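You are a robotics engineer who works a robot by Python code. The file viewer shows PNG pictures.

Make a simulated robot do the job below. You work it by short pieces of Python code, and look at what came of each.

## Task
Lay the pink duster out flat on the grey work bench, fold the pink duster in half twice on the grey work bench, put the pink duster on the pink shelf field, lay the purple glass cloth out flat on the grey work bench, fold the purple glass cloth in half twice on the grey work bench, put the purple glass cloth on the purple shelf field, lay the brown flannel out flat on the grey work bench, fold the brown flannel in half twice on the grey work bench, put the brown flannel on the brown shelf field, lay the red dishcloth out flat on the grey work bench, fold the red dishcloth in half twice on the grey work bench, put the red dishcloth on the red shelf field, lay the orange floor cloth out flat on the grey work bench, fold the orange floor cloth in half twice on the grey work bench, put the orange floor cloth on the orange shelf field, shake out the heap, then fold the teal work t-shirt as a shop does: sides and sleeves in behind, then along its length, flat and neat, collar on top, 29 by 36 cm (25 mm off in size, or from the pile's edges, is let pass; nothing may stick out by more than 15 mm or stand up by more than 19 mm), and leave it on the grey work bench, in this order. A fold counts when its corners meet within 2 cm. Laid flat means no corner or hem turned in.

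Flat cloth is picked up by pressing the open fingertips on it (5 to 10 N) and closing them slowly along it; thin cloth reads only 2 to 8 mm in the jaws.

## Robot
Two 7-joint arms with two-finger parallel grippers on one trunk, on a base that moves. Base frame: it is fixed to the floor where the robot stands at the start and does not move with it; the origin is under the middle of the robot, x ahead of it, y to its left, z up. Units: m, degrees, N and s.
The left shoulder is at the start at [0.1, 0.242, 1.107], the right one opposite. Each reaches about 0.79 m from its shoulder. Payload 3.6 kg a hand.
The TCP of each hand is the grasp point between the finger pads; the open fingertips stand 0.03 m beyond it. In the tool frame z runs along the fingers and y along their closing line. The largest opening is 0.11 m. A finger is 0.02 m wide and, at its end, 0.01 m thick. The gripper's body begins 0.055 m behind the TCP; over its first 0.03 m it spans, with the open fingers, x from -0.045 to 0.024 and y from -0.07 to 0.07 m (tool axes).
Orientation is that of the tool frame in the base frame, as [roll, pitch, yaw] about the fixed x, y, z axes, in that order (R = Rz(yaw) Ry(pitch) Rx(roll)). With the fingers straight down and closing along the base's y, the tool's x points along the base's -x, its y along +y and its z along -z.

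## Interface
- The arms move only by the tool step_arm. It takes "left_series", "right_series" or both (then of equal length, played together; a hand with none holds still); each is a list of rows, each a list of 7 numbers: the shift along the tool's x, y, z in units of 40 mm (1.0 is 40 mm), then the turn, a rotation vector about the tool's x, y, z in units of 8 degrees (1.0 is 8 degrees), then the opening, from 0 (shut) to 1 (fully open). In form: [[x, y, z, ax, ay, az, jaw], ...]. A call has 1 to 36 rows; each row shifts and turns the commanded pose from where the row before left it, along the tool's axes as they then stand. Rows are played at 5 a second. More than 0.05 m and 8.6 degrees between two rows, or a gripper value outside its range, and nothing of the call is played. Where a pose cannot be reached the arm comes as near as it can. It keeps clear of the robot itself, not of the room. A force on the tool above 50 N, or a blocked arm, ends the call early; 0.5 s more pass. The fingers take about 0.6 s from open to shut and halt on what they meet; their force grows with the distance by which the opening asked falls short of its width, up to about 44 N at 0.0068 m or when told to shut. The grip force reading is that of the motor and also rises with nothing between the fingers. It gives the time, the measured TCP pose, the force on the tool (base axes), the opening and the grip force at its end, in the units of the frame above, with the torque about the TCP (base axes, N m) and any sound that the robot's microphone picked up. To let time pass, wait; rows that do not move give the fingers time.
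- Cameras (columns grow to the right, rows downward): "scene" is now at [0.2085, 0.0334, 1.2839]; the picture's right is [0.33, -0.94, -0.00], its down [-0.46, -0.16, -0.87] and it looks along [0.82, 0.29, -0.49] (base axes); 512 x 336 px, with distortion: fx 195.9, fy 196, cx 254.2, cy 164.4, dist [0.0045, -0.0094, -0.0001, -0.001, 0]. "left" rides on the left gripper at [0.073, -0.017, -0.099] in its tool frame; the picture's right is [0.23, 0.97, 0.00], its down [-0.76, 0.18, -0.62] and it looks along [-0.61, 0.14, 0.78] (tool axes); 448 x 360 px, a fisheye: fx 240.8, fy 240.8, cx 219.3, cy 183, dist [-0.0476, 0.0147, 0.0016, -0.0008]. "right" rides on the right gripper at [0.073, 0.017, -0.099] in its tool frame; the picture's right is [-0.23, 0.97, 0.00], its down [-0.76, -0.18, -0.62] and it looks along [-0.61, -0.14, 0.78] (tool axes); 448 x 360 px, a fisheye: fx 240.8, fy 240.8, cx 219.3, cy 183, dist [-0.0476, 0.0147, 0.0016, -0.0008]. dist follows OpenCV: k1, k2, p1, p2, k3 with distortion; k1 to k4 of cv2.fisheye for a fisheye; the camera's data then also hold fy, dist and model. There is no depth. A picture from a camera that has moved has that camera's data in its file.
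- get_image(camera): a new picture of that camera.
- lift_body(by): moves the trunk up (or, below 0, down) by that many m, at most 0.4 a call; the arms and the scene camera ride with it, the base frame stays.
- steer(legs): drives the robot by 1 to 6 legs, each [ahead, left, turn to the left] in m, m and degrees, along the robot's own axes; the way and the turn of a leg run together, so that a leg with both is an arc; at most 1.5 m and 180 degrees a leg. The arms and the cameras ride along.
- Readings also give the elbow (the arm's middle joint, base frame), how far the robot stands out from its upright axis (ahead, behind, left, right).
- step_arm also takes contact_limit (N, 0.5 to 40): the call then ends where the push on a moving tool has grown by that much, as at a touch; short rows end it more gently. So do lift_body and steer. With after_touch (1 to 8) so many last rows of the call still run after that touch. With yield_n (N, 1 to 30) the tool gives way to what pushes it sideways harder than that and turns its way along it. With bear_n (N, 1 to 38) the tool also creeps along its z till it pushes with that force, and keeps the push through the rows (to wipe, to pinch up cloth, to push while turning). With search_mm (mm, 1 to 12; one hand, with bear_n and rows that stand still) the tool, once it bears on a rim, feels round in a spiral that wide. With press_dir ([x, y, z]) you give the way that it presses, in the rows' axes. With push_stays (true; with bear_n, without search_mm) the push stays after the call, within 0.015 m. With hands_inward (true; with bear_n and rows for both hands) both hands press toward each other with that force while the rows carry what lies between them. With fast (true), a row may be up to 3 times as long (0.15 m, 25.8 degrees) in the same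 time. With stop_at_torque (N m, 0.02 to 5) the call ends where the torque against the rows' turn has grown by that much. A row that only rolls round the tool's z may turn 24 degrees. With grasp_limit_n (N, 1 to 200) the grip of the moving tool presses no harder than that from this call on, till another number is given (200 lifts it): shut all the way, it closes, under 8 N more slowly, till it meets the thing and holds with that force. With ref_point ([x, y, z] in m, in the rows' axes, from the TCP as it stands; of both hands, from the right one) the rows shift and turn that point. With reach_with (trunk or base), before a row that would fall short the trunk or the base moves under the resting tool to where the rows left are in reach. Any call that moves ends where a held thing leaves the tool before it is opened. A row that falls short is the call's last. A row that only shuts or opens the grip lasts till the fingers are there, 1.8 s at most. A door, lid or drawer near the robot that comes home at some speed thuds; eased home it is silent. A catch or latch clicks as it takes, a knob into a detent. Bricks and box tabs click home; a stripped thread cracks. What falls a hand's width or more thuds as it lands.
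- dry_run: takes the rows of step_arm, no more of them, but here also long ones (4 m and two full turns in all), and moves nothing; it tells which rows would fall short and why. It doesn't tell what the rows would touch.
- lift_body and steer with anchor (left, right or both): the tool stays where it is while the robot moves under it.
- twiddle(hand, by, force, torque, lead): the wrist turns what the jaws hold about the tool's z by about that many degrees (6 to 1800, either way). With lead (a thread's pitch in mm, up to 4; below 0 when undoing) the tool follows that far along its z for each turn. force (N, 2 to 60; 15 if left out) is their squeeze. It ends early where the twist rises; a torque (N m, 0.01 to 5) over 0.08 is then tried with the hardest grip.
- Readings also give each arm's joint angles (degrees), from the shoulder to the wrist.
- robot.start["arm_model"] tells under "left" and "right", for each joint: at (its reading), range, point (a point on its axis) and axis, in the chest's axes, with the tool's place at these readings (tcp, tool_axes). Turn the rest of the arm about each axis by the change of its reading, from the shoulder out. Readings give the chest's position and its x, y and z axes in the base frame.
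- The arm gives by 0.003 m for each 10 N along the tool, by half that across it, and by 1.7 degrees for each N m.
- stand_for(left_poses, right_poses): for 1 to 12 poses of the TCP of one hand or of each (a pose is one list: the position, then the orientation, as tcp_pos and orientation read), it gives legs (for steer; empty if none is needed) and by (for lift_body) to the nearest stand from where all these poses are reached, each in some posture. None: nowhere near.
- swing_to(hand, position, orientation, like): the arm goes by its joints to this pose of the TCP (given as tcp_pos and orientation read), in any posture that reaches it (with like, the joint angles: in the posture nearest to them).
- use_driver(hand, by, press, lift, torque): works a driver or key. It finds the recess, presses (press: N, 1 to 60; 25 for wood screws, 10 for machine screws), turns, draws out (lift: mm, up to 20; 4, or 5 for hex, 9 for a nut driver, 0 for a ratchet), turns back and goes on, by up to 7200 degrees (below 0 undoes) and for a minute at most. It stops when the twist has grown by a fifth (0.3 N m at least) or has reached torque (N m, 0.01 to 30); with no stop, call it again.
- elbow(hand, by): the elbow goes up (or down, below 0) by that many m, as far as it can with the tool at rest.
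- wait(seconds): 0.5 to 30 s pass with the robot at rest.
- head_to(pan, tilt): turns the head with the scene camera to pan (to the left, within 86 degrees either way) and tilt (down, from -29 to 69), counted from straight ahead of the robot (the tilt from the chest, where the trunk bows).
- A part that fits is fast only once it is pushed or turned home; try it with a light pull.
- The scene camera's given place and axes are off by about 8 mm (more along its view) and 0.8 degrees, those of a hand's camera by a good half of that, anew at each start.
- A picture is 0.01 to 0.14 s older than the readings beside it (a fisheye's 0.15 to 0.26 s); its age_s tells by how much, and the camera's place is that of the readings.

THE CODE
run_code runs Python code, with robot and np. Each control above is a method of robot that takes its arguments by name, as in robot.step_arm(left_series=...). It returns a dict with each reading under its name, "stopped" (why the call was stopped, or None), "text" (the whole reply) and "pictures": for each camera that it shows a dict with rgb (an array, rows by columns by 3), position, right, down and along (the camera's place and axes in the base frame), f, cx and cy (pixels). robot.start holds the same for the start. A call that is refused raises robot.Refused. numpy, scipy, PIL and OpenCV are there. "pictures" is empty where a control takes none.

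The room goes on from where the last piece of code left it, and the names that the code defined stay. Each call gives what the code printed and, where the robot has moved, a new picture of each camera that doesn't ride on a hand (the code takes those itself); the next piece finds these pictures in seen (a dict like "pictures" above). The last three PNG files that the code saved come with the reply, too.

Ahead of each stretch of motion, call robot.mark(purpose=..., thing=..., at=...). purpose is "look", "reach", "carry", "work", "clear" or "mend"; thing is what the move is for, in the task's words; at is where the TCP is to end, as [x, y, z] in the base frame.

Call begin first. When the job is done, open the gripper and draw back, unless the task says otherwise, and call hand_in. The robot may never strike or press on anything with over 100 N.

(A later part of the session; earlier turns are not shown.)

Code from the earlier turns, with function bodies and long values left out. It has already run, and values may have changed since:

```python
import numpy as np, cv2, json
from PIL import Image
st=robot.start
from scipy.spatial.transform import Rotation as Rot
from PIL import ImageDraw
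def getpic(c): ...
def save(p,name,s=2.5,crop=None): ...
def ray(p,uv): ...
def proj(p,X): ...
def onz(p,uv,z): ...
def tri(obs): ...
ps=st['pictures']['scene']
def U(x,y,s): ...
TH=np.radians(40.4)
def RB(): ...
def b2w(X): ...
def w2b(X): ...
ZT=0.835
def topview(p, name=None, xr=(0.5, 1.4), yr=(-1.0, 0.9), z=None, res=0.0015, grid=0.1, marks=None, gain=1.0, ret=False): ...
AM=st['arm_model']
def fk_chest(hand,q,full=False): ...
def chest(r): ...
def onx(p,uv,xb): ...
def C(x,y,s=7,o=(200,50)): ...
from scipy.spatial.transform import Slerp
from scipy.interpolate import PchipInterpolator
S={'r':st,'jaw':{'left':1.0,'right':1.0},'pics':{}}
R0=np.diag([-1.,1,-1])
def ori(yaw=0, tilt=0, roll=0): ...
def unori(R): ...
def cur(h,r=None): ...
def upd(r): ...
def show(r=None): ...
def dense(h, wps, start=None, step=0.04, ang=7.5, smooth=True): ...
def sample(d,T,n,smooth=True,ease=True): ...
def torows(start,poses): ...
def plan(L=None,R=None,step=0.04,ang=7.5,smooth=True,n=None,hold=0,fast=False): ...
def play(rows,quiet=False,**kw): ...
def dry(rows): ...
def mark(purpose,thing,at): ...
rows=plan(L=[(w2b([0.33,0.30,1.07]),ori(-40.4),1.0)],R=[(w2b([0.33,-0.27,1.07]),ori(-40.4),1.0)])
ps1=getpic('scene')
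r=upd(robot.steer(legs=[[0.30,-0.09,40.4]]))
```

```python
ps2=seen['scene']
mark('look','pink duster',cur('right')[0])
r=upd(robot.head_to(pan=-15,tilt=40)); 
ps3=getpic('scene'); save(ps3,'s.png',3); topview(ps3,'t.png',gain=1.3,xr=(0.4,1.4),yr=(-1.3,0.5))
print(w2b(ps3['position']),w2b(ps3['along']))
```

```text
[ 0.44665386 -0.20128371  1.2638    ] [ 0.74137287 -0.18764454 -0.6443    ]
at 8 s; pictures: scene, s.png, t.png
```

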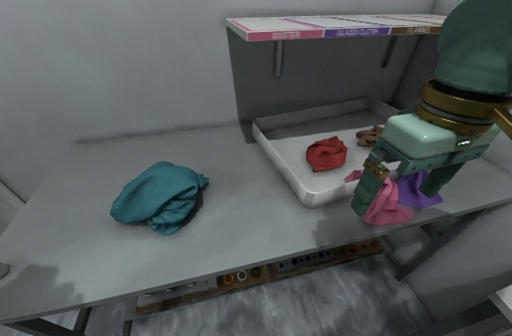

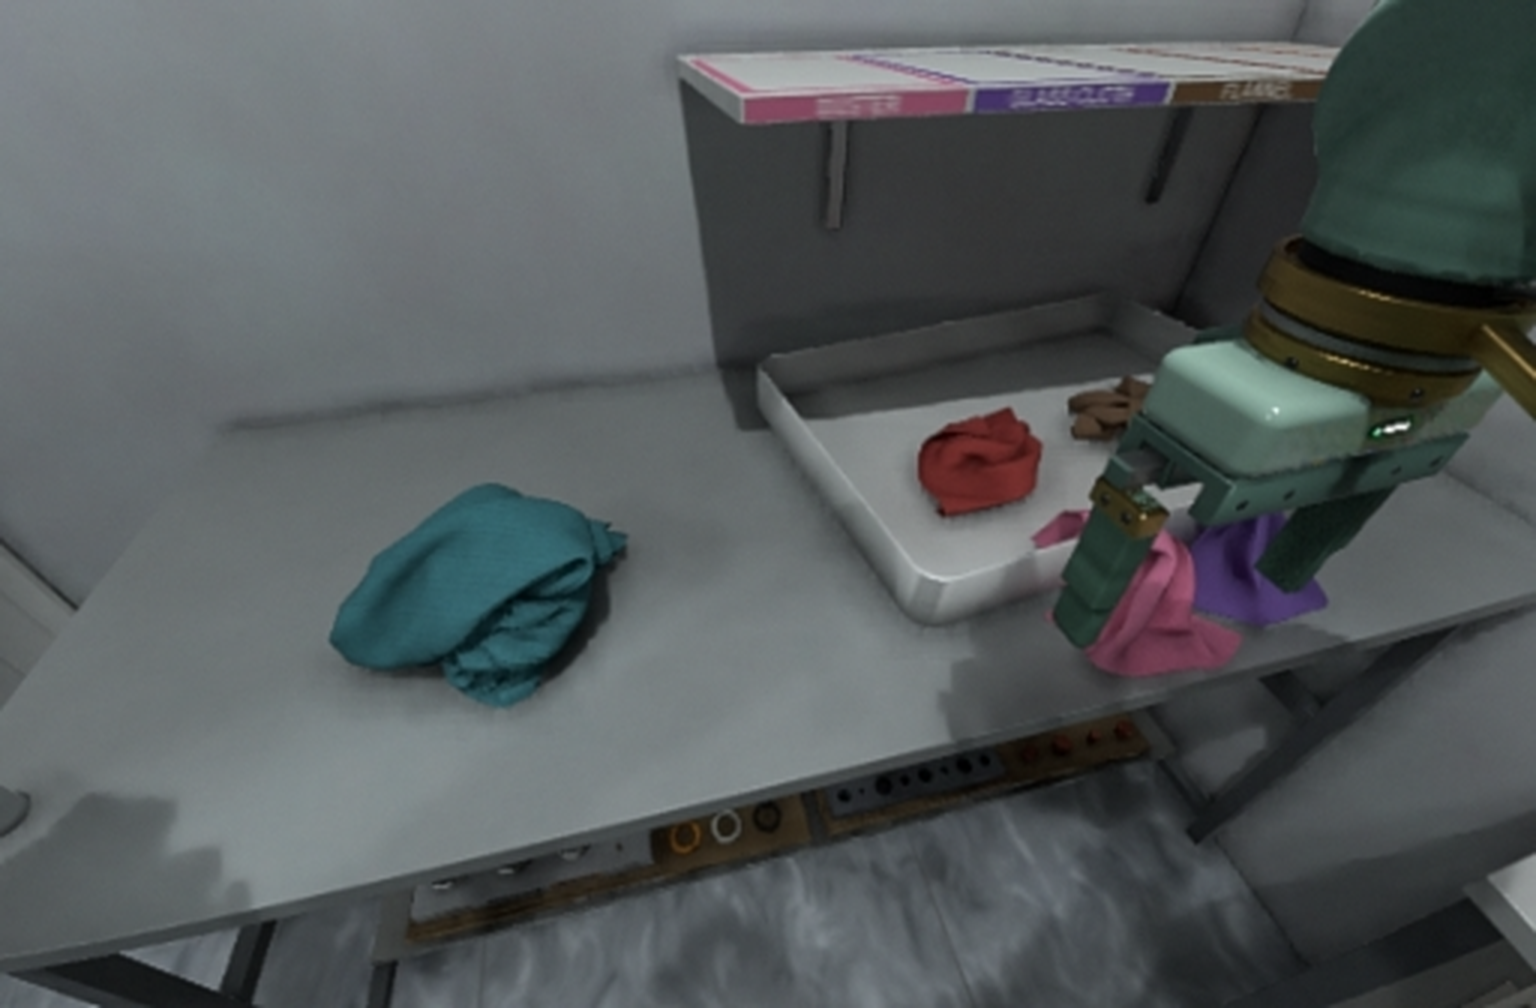

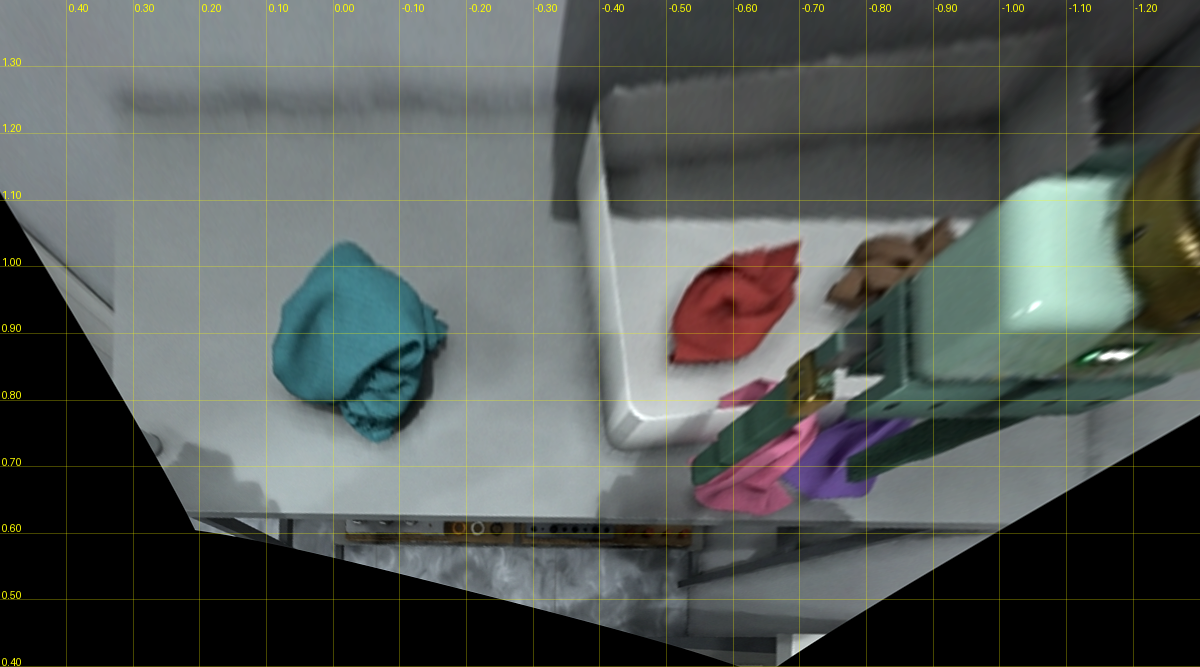

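```python
pr=getpic('right'); pl=getpic('left')
save(pr,'r.png',2.5); topview(pr,'tr.png',xr=(0.5,1.1),yr=(-1.0,-0.3),res=0.0007,grid=0.05,gain=1.2)
for nm,a,b in(('shelf front-left top',C(232,197),U(745,93,3)),('back-left',C(105,145),U(679,57,3)),('pink/purple',C(535,181),U(970,87,3)),('purple/brown',C(803,168),U(1172,81,3)),('bracket',C(370,403),U(833,229,3)),('tray corner top',C(545,868),U(930,577,3)),('red tag',C(578,822),U(938,513,3)),('pink corner',C(1048,940),U(1243,636,3)),('purple corner',C(1180,900),U(1327,600,3))):
    X,e=tri([(ps,a),(ps3,b)]); print(nm,w2b(X).round(3),np.round(e,1))
save(pl,'l.png',2)
```

```text
shelf front-left top [ 0.89  -0.302  1.216] [0.5 1. ]
back-left [ 1.245 -0.308  1.216] [0.1 0.2]
pink/purple [ 0.953 -0.498  1.211] [0. 0.]
purple/brown [ 0.911 -0.65   1.216] [0.  0.1]
bracket [ 1.268 -0.512  1.016] [0.3 0.4]
tray corner top [ 0.734 -0.416  0.894] [0.4 0.6]
red tag [ 0.867 -0.508  0.83 ] [0.4 0.6]
pink corner [ 0.651 -0.698  0.829] [0.4 0.6]
purple corner [ 0.671 -0.829  0.815] [0.1 0.1]
at 8 s; pictures: r.png, tr.png, l.png
```

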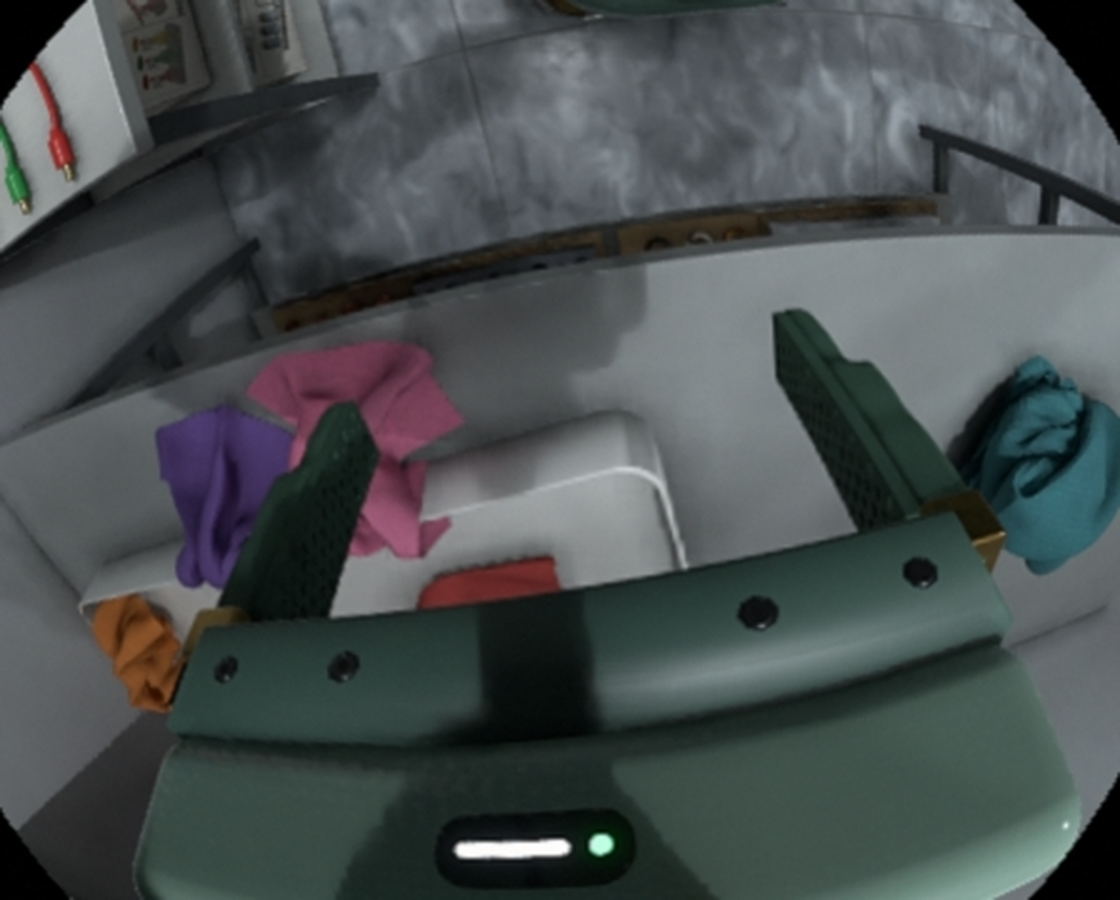

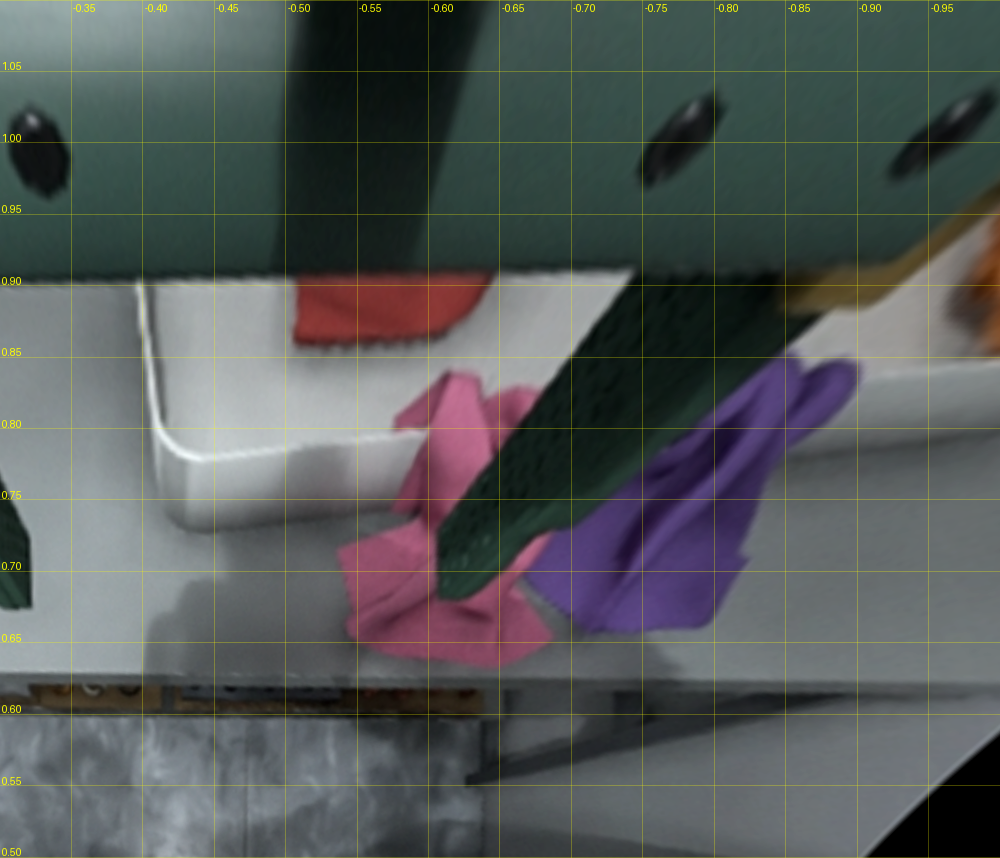

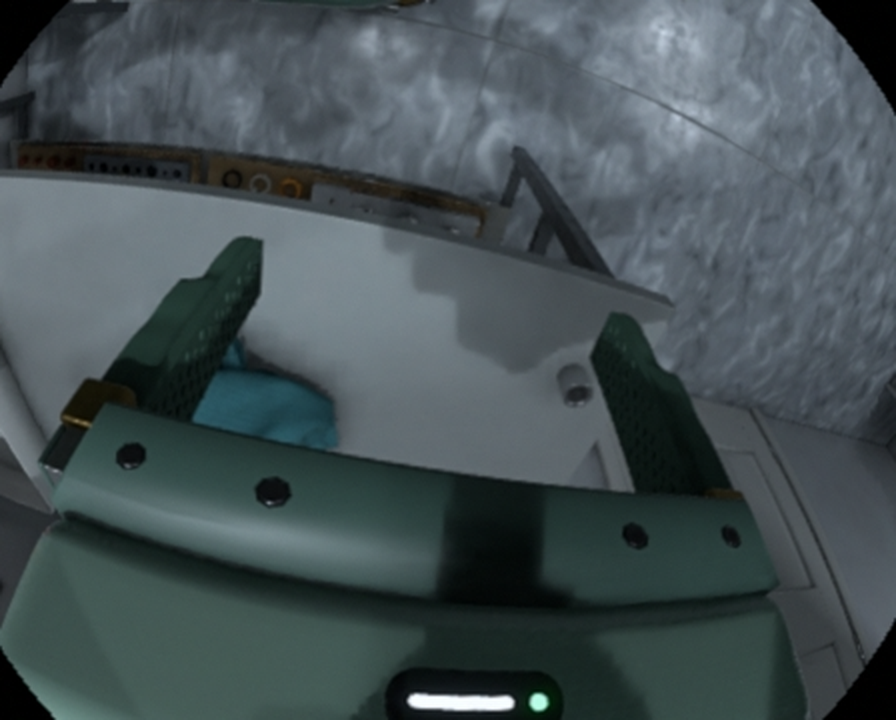

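```python
from scipy.optimize import least_squares
def chest_b(r=None):
    r=r or S['r']; c,Rc=chest(r); return w2b(c),RB().T@Rc
def ik(h,pos,R,q0,ch=None,wreg=0.0005):
    c,Rc=ch or chest_b(); pt=Rc.T@(np.array(pos)-c); Rt=Rc.T@R
    rg=np.array(AM[h]['range']); lo=rg[:,0]+2; hi=rg[:,1]-2
    q=np.clip(np.array(q0,float),lo+.01,hi-.01); qs=q.copy()
    for it in range(120):
        p,Rr,pts,axs=fk_chest(h,q,True)
        e=np.r_[pt-p,0.2*Rot.from_matrix(Rt@Rr.T).as_rotvec()]
        if np.linalg.norm(e)<3e-4: break
        J=np.r_[np.cross(axs,p-pts).T,0.2*axs.T]
        act=np.ones(7)
        for k in range(3):
            Ja=J*act; dq=np.degrees(Ja.T@np.linalg.solve(Ja@Ja.T+2e-4*np.eye(6),e))
            bad=((q<=lo+.02)&(dq<0))|((q>=hi-.02)&(dq>0))
            if not bad.any(): break
            act[bad]=0
        m=np.abs(dq).max()
        if m>15: dq*=15/m
        qn=np.clip(q+dq,lo,hi)
        if np.abs(qn-q).max()<0.005: break
        q=qn
    return q,np.linalg.norm(e)
for h,ys in(('left',(0.05,-0.07,-0.2)),('right',(-0.3,-0.6))):
  for y in ys:
    for x in(0.68,0.8,0.92):
        q0=S['r'][h+'_joint angles']
        q,e=ik(h,[x,y,ZT+0.03],ori(0),q0)
        out=[]
        for sg in(1,-1):
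            qq=q.copy(); last=0
            for a in range(10,361,10):
                qq,ee=ik(h,[x,y,ZT+0.03],ori(sg*a),qq)
                if ee>1e-3: break
                last=sg*a
            out.append(last)
        print(h,x,y,q.round(0),round(e,4),out)
```

```text
left 0.68 0.05 [  92.   54.  -87.  122. -133.  107. -148.] 0.0003 [340, -40]
left 0.8 0.05 [  94.   41.  -86.   91. -130.  107. -165.] 0.0 [350, -10]
left 0.92 0.05 [ 110.   22. -118.   56.  -97.   83. -170.] 0.0249 [0, 0]
left 0.68 -0.07 [  93.   33.  -88.  116. -135.  110. -134.] 0.0001 [320, -50]
left 0.8 -0.07 [  95.   24.  -87.   85. -132.  108. -154.] 0.0 [340, -20]
left 0.92 -0.07 [ 108.    4. -120.   42.  -90.   86. -170.] 0.0135 [0, 0]
left 0.68 -0.2 [  94.    9.  -89.   99. -135.  111. -126.] 0.0 [310, -50]
left 0.8 -0.2 [  96.    2.  -88.   67. -132.  107. -150.] 0.0 [330, -20]
left 0.92 -0.2 [ 103.  -17. -119.   21.  -90.   88. -170.] 0.0284 [0, 0]
right 0.68 -0.3 [ 104.   36. -100.  118. -124.   97. -127.] 0.0 [50, -320]
right 0.8 -0.3 [ 103.   28.  -99.   88. -119.   97. -148.] 0.0002 [20, -340]
right 0.92 -0.3 [ 109.    7. -121.   45.  -90.   85. -170.] 0.0102 [0, -350]
right 0.68 -0.6 [ 143.   77. -145.  114. -114.   85. -170.] 0.0068 [0, -360]
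right 0.8 -0.6 [ 132.   53. -145.   89.  -94.   69. -170.] 0.0228 [0, 0]
right 0.92 -0.6 [ 122.   39. -141.   64.  -87.   64. -170.] 0.0632 [0, 0]
at 8 s; pictures: none, as the robot has not moved
```

```python
def flip(h,q):
    # other wrist branch for the same pose
    p,R=fk_chest(h,q); best=None
    for q5 in(-120,-40,40,120):
        for q7 in(-120,0,120):
            f=lambda v: Rot.from_matrix(fk_chest(h,[*q[:4],v[0],-q[5],v[1]])[1].T@R).as_rotvec()
            s=least_squares(f,[q5,q7]); v=(s.x+180)%360-180
            if best is None or s.cost<best[0]: best=(s.cost,v)
            if s.cost<1e-5: return np.array([*q[:4],v[0],-q[5],v[1]])
    v=best[1]; return np.array([*q[:4],v[0],-q[5],v[1]])
for h,ys in(('left',(0.05,-0.07,-0.2)),('right',(-0.3,-0.6))):
  qf=flip(h,np.array(S['r'][h+'_joint angles'])); print(h,qf.round(0))
  for y in ys:
    for x in(0.68,0.8,0.92):
        q,e=ik(h,[x,y,ZT+0.03],ori(0),qf)
        out=[]
        for sg in(1,-1):
            qq=q.copy(); last=0
            for a in range(10,361,10):
                qq,ee=ik(h,[x,y,ZT+0.03],ori(sg*a),qq)
                if ee>1e-3: break
                last=sg*a
            out.append(last)
        print(h,x,y,q.round(0),round(e,4),out)
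```

```text
left [ 122.   75.  -73.  135.  176. -142.  123.]
left 0.68 0.05 [  82.   53.  -75.  122.  117. -116.  104.] 0.0 [80, -300]
left 0.8 0.05 [  83.   39.  -70.   91.  116. -120.   88.] 0.0 [110, -270]
left 0.92 0.05 [  89.   15.  -62.   41.  102. -117.   59.] 0.0 [130, -230]
left 0.68 -0.07 [  86.   32.  -80.  116.  118. -119.  121.] 0.0 [80, -310]
left 0.8 -0.07 [  85.   22.  -72.   85.  115. -122.  101.] 0.0 [100, -280]
left 0.92 -0.07 [  92.   -2.  -63.   27.   98. -112.   62.] 0.0002 [110, -230]
left 0.68 -0.2 [  88.    9.  -83.   99.  117. -120.  129.] 0.0001 [100, -320]
left 0.8 -0.2 [  87.    0.  -73.   67.  110. -121.  104.] 0.0 [100, -280]
left 0.92 -0.2 [  97.  -21.  -44.    4.   70. -100.   57.] 0.0384 [0, 0]
right [ 135.   69.  -87.  136.  170. -130.  119.]
right 0.68 -0.3 [  97.   37.  -93.  118.  116. -105.  115.] 0.0 [310, -80]
right 0.8 -0.3 [  95.   28.  -87.   88.  117. -108.   95.] 0.0 [290, -100]
right 0.92 -0.3 [  95.    6.  -80.   36.  113. -108.   65.] 0.0002 [230, -120]
right 0.68 -0.6 [ 99.  82. -95. 113. 116. -98.  62.] 0.0002 [260, -110]
right 0.8 -0.6 [  94.   61.  -86.   82.  119. -103.   54.] 0.0001 [240, -130]
right 0.92 -0.6 [  97.   23.  -78.   11.  112. -104.   21.] 0.0005 [190, -150]
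at 8 s; pictures: none, as the robot has not moved
```

```python
mark('reach','pink duster',[0.63,-0.42,1.07])
r=upd(robot.steer(legs=[[0.057,0.025,-0.9]])); show()
rows=plan(L=[([0.68,-0.10,0.99],ori(35,5),1.0),([0.745,-0.155,ZT+0.045],ori(45,10),1.0)],
          R=[([0.64,-0.55,1.05],ori(-80),0.8),([0.68,-0.65,0.99],ori(-170),0.6)])
print(len(rows['left']),dry(rows))
```

```text
t 9.3 stopped: None
  left [0.6284 0.1465 1.0704] [-0.2 -0.1 -0. ] F [-0.2 -1.  -0.3] w 0.1098 g 0.2 q [122, 75, -73, 135, -116, 142, -169]
  right [ 0.6262 -0.4238  1.0712] [-0.1 -0.2 -0. ] F [ 0.3 -0.4  1.5] w 0.1098 g 0.1 q [135, 69, -87, 136, -105, 130, -156]
  base [ 0.299 -0.154] -0.1 chest [ 0.381 -0.154  1.109] bow 13.1 trunk [-0.223, 0.541]
23 every row is in reach
at 9 s; pictures: scene
```

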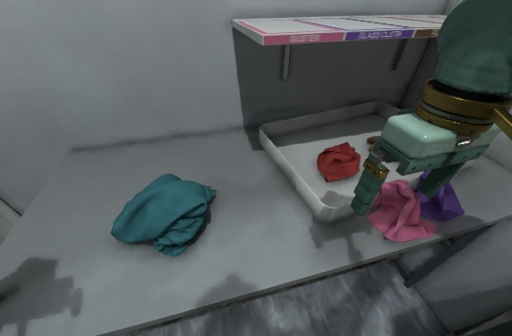

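```python
mark('reach','teal work t-shirt',[0.745,-0.155,ZT+0.045])
r=play(rows)
pr=getpic('right'); pl=getpic('left')
save(pr,'r.png',2.5); topview(pr,'tr.png',xr=(0.55,0.95),yr=(-0.9,-0.45),res=0.0005,grid=0.05,gain=1.2); save(pl,'l.png',2)
```

```text
t 14.9 stopped: None
  left [ 0.7461 -0.156   0.8797] [44.9 10.1  0. ] F [0.3 0.1 0.3] w 0.1098 g 0.1 q [97, 10, -90, 103, -144, 121, -83]
  right [ 0.6825 -0.6516  0.991 ] [-1.7e+02  1.0e-01  1.0e-01] F [ 0.2 -0.2  0. ] w 0.0657 g 0.1 q [122, 94, -93, 111, -134, 133, -41]
  base [ 0.299 -0.154] -0.1 chest [ 0.38  -0.155  1.107] bow 13.2 trunk [-0.223, 0.541]
at 15 s; pictures: scene, r.png, tr.png, l.png
```

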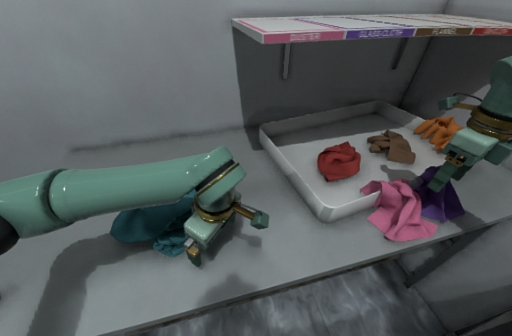

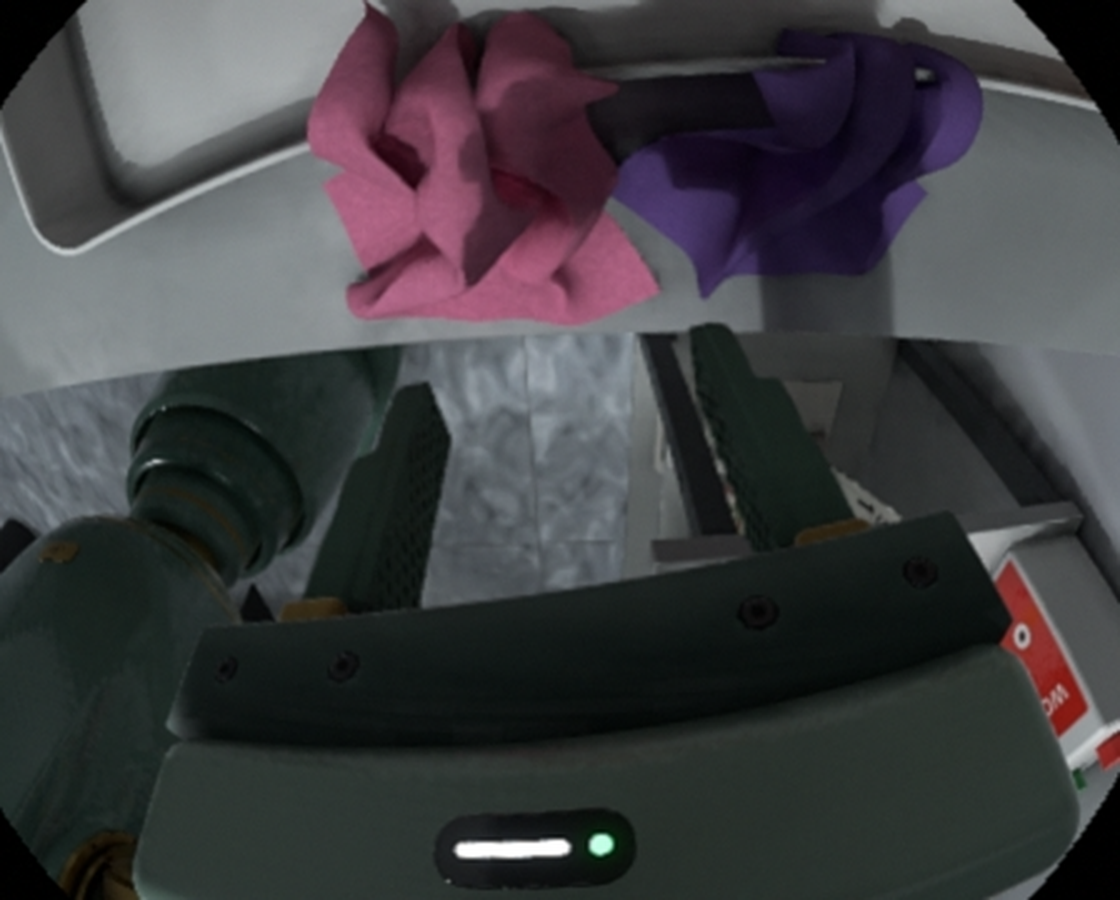

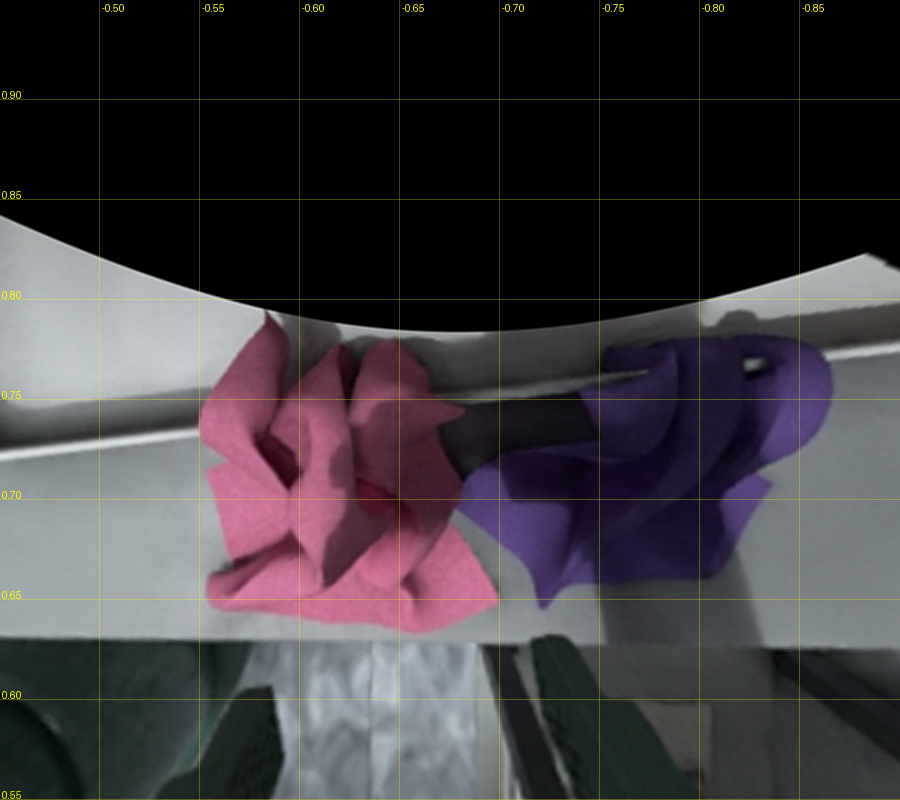

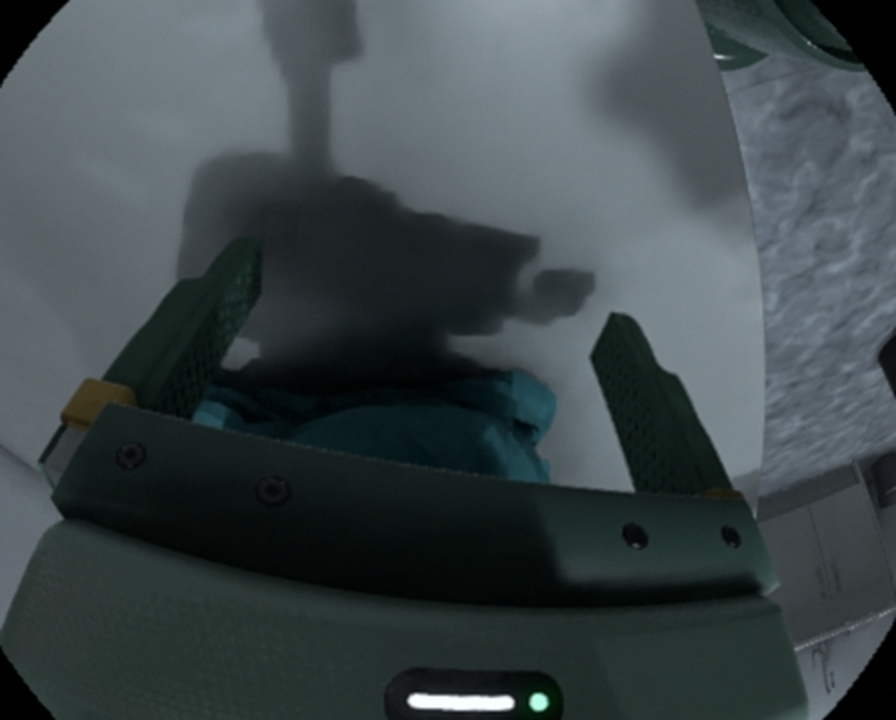

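```python
prA=pr
p,R=cur('left')
mark('reach','teal work t-shirt',[p[0],p[1],ZT+0.031])
rows=plan(L=[([p[0],p[1],ZT+0.018],None,None)],step=0.005)
r=play(rows,contact_limit=3); print(r['text'][:400])
```

```text
t 16.5 stopped: None
  left [ 0.7463 -0.1566  0.852 ] [44.9 10.2  0.1] F [-0.2  0.1 -0.1] w 0.1098 g 0.2 q [96, 9, -93, 102, -144, 116, -81]
  right [ 0.6824 -0.6517  0.991 ] [-1.7e+02  1.0e-01  1.0e-01] F [-0.1 -0.4  0.5] w 0.0657 g 0.1 q [122, 94, -93, 111, -134, 133, -40]
  base [ 0.299 -0.154] -0.1 chest [ 0.38  -0.155  1.108] bow 13.2 trunk [-0.22, 0.543]
clock: 16.5
left_tcp_pos: [0.6698, 0.3644, 0.852]
left_orientation: [179.9, 10.2, -94.7]
left_force: [-0.2, -0.1, -0.1]
left_wrist_torque: [-0.03, 0.0, -0.02]
left_grip_width: 0.1098
left_finger_force: 0.2
left_joint angles: [95.5, 9.3, -93.4, 102.2, -144.0, 116.3, -80.6]
left_elbow: [0.4685, 0.5425, 1.0603]
right_tcp_pos: [0.9421, -0.054, 0.991]
right_orientation: [179.9, 0.1, 50.4]
right_force:
at 16 s; pictures: scene
```

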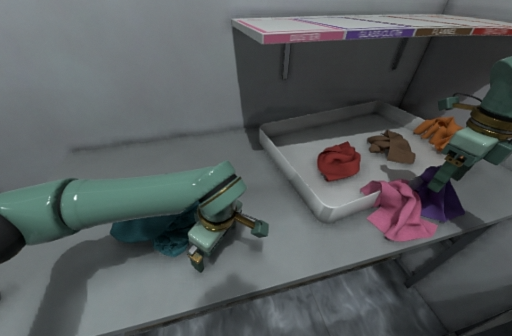

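```python
pl=getpic('left'); save(pl,'l.png',2)
ps4=getpic('scene'); save(ps4,'c.png',8,(340,150,490,260))
```

```text
at 16 s; pictures: l.png, c.png
```

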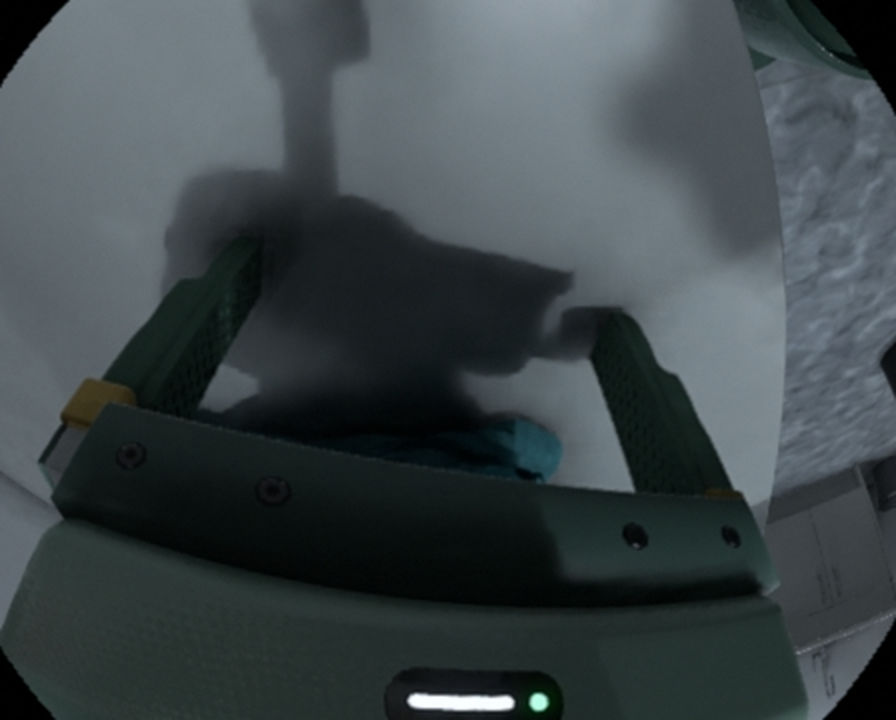

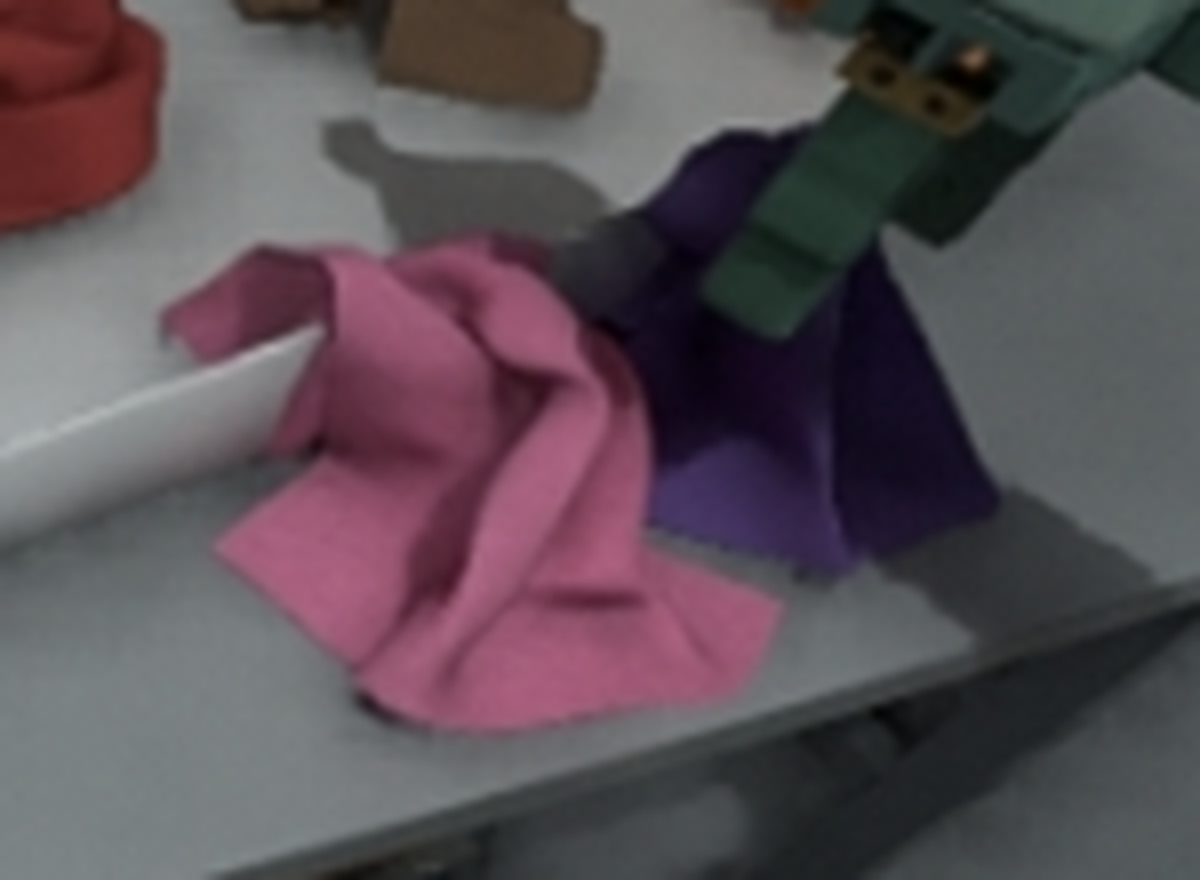

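```python
for nm,a,b in(('A',C(215,548,8,(340,150)),U(325,183,2.5)),('B',C(783,603,8,(340,150)),U(660,291,2.5))):
    X,e=tri([(ps4,a),(prA,b)]); print(nm,w2b(X).round(3),np.round(e,1))
p,R=cur('left')
rows=plan(L=[([p[0],p[1],p[2]-0.016],None,None)],step=0.003)
r=play(rows,contact_limit=3); print(r['text'][:400])
```

```text
A [ 0.717 -0.546  0.82 ] [2.  3.6]
B [ 0.65  -0.699  0.829] [1.5 2.4]
t 17.6 stopped: stopped in row 3 (left hand): the force on the tool changed by as much as was asked; the commanded pose now lies on the row's line, as far along as the tool got
  left [ 0.7435 -0.156   0.8512] [44.9 10.1 -0.1] F [-0.3  1.5  1.9] w 0.1097 g 0.0 q [95, 9, -94, 102, -144, 116, -80]
  right [ 0.6822 -0.6515  0.9911] [-1.7e+02 -0.0e+00  1.0e-01] F [-0.   0.1 -0.3] w 0.0657 g 0.0 q [122, 94, -93, 111, -134, 133, -40]
  base [ 0.299 -0.154] -0.1 chest [ 0.38  -0.154  1.108] bow 13.2 trunk [-0.22, 0.543]
clock: 17.6
left_tcp_pos: [0.6673, 0.3631, 0.8512]
left_orientation: [-179.9, 10.1, -94.7]
left_force: [-1.2, 0.9, 1.9]
left_wrist_torque: [-0.01, -0.08, 0.0]
left_grip_width: 0.1097
left_finger_force: 0.0
left_joint angles: [95.3, 9.3, -93.6, 102.3, -144.0, 116.1, -80.4]
left_elbow: [0.472, 0.5425, 1.0579]
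right_tcp_pos: [0.9418, -0.054, 0.9911]
right_orientation: [179.9, 0.0, 50.4]
right_force:
at 18 s; pictures: scene
```

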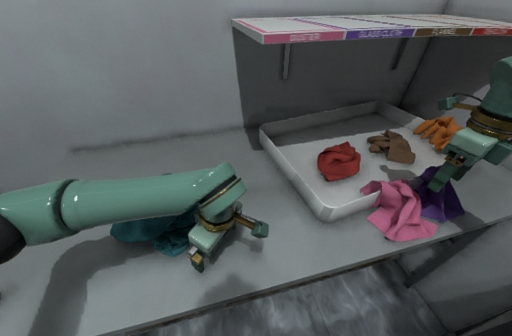

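```python
ZT=0.820
def tipz(R,jaw=0):
    # how far the lowest fingertip corner lies under the TCP
    w=0.055*jaw+0.01
    return 0.03*(-R[2,2])+0.01*abs(R[2,0])+w*abs(R[2,1])
def at(x,y,h,R,jaw=0):
    # TCP for fingertips' middle over (x,y), lowest tip corner h above the bench
    return np.array([x-0.03*R[0,2],y-0.03*R[1,2],ZT+h+tipz(R,jaw)])
R1=ori(45,12);R2=ori(42,25)
wp=[(at(0.775,-0.13,0.004,R1),R1,1.0),(at(0.97,0.04,0.004,R2),R2,1.0)]
rows=plan(L=wp,step=0.025); print(dry(rows))
mark('work','teal work t-shirt',wp[-1][0])
r=play(rows)
pl=getpic('left'); save(pl,'l.png',2)
```

```text
every row is in reach
t 20.4 stopped: None
  left [0.9614 0.0322 0.856 ] [42.2 24.8  0.2] F [ 0.4 -0.1 -1.1] w 0.1101 g 0.1 q [101, 22, -100, 72, -143, 97, -112]
  right [ 0.6824 -0.6516  0.9911] [-1.7e+02 -0.0e+00  1.0e-01] F [-0.1 -0.1  0.2] w 0.0657 g 0.2 q [122, 94, -93, 111, -134, 133, -41]
  base [ 0.299 -0.154] -0.1 chest [ 0.38  -0.154  1.108] bow 13.2 trunk [-0.22, 0.543]
at 21 s; pictures: scene, l.png
```

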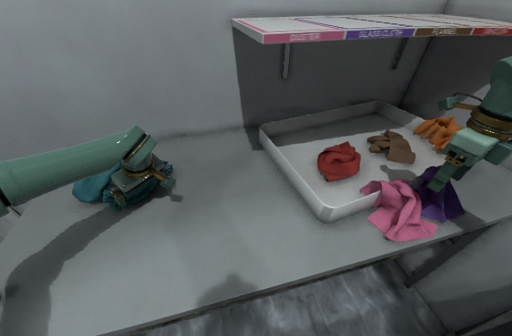

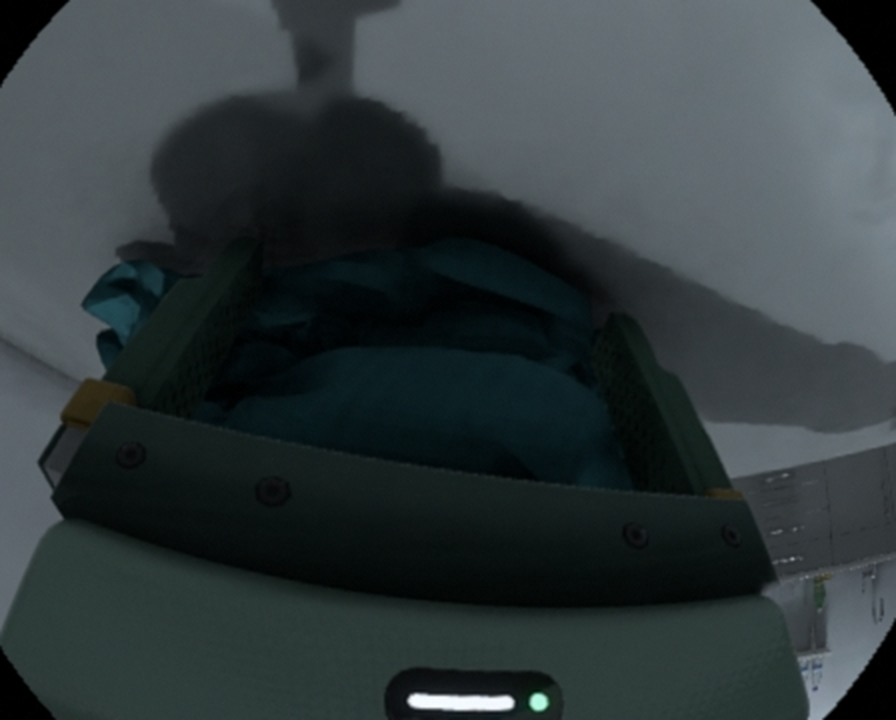

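```python
topview(seen['scene'],'t0.png',gain=1.3,xr=(0.55,1.3),yr=(-0.5,0.45),res=0.001)
R3=ori(38,30)
wp=[(at(1.025,0.075,0.004,R3),R3,1.0)]
rows=plan(L=wp,step=0.025); print(dry(rows))
mark('work','teal work t-shirt',wp[-1][0]); r=play(rows,quiet=True)
wp=[([0.93,0.04,0.89],ori(45,22),1.0),([0.80,0.08,0.98],ori(110,0),0.7),([0.72,0.10,1.0],ori(180,0),0.5)]
rows=plan(L=wp); print(dry(rows))
mark('clear','teal work t-shirt',wp[-1][0]); r=play(rows)
ps5=getpic('scene'); topview(ps5,'t.png',gain=1.3,xr=(0.55,1.3),yr=(-0.9,0.45),res=0.001)
topview(prA,'tr.png',xr=(0.6,0.82),yr=(-0.76,-0.52),res=0.00025,grid=0.02,gain=1.2,z=ZT+0.002)
```

```text
every row is in reach
every row is in reach
t 26.7 stopped: None
  left [0.7196 0.0998 0.9982] [180.   -0.   -0.2] F [-0.2  0.2 -0.2] w 0.0548 g 0.2 q [97, 58, -65, 124, -134, 139, 14]
  right [ 0.6824 -0.6515  0.991 ] [-1.7e+02  1.0e-01  1.0e-01] F [-0.7  0.4  0.4] w 0.0657 g 0.1 q [122, 94, -93, 111, -134, 132, -40]
  base [ 0.299 -0.154] -0.1 chest [ 0.38  -0.154  1.108] bow 13.1 trunk [-0.22, 0.543]
at 27 s; pictures: scene, t0.png, t.png, tr.png
```

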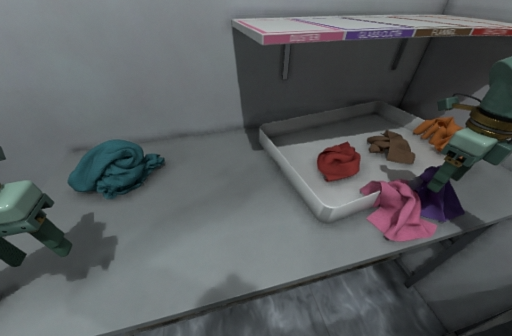

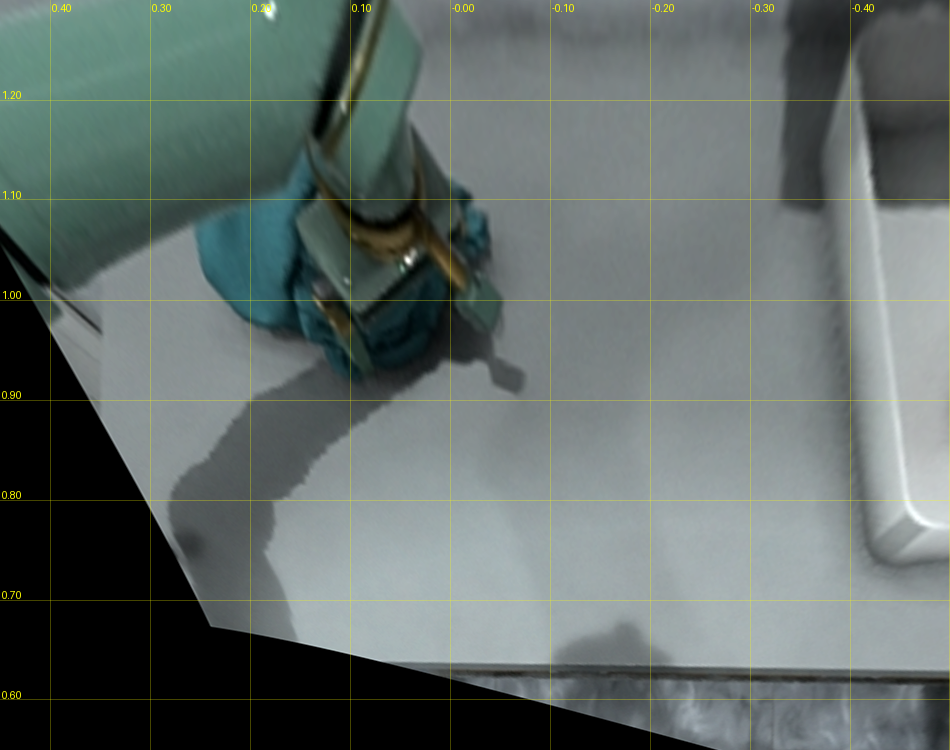

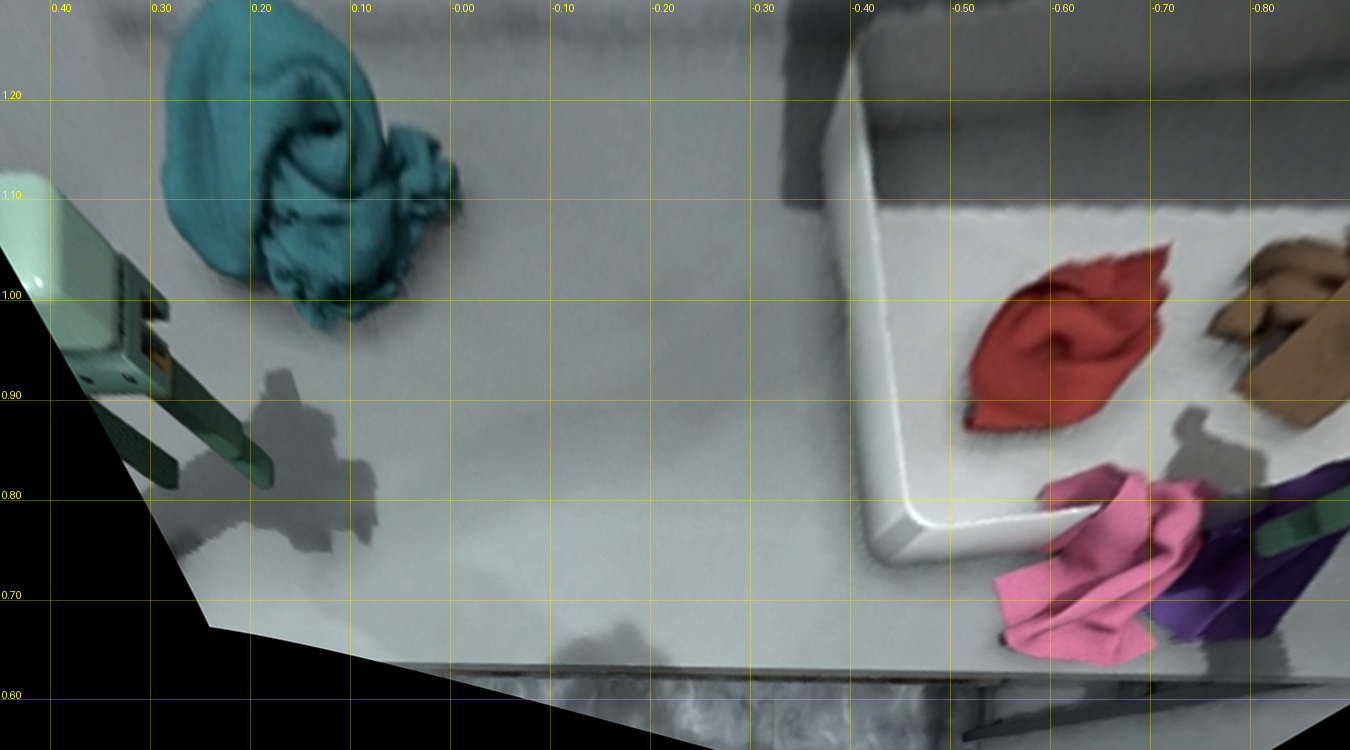

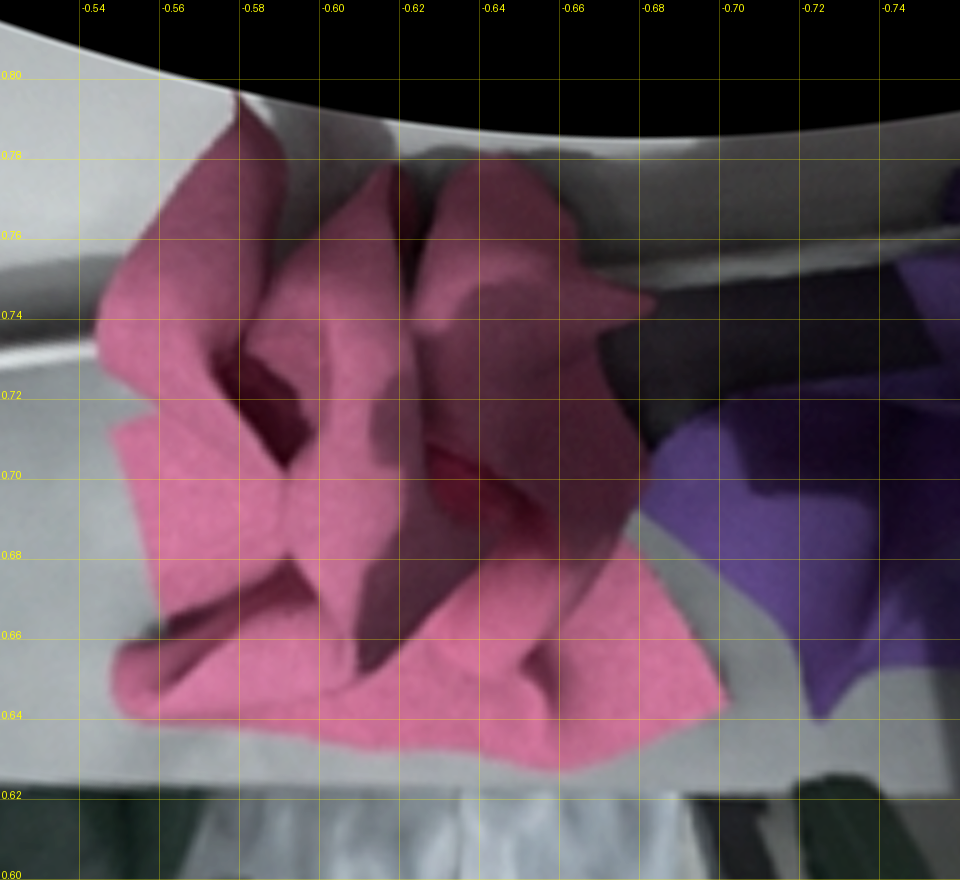

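```python
def tool_pts(h,pts,r=None):
    p,R=cur(h,r); return b2w(p+np.array(pts)@R.T)
def overlay(p,Xw,name,s=4,crop=None,col=(255,0,0)):
    im=Image.fromarray(np.clip((p['rgb']/255.)**0.55*255,0,255).astype(np.uint8)); crop=crop or (0,0,im.width,im.height)
    im=im.crop(crop); im=im.resize((int(im.width*s),int(im.height*s)),Image.BICUBIC); d=ImageDraw.Draw(im)
    for u,v in proj(p,Xw):
        x=(u-crop[0]+.5)*s-.5; y=(v-crop[1]+.5)*s-.5; d.ellipse([x-2,y-2,x+2,y+2],fill=col)
    im.save(name)
def tipc(w): return [[x,sg*(w/2+t),0.03] for sg in(1,-1) for x in(.01,-.01) for t in(0,.01)]
pr=getpic('right'); pl=getpic('left')
overlay(pr,tool_pts('right',tipc(S['r']['right_grip_width'])),'r.png',6,(130,110,340,220))
overlay(pl,tool_pts('left',tipc(S['r']['left_grip_width'])),'l.png',6,(110,100,320,210))
overlay(ps5,np.r_[tool_pts('left',tipc(S['r']['left_grip_width'])),tool_pts('right',tipc(S['r']['right_grip_width']))],'s.png',3)
```

```text
at 27 s; pictures: r.png, l.png, s.png
```

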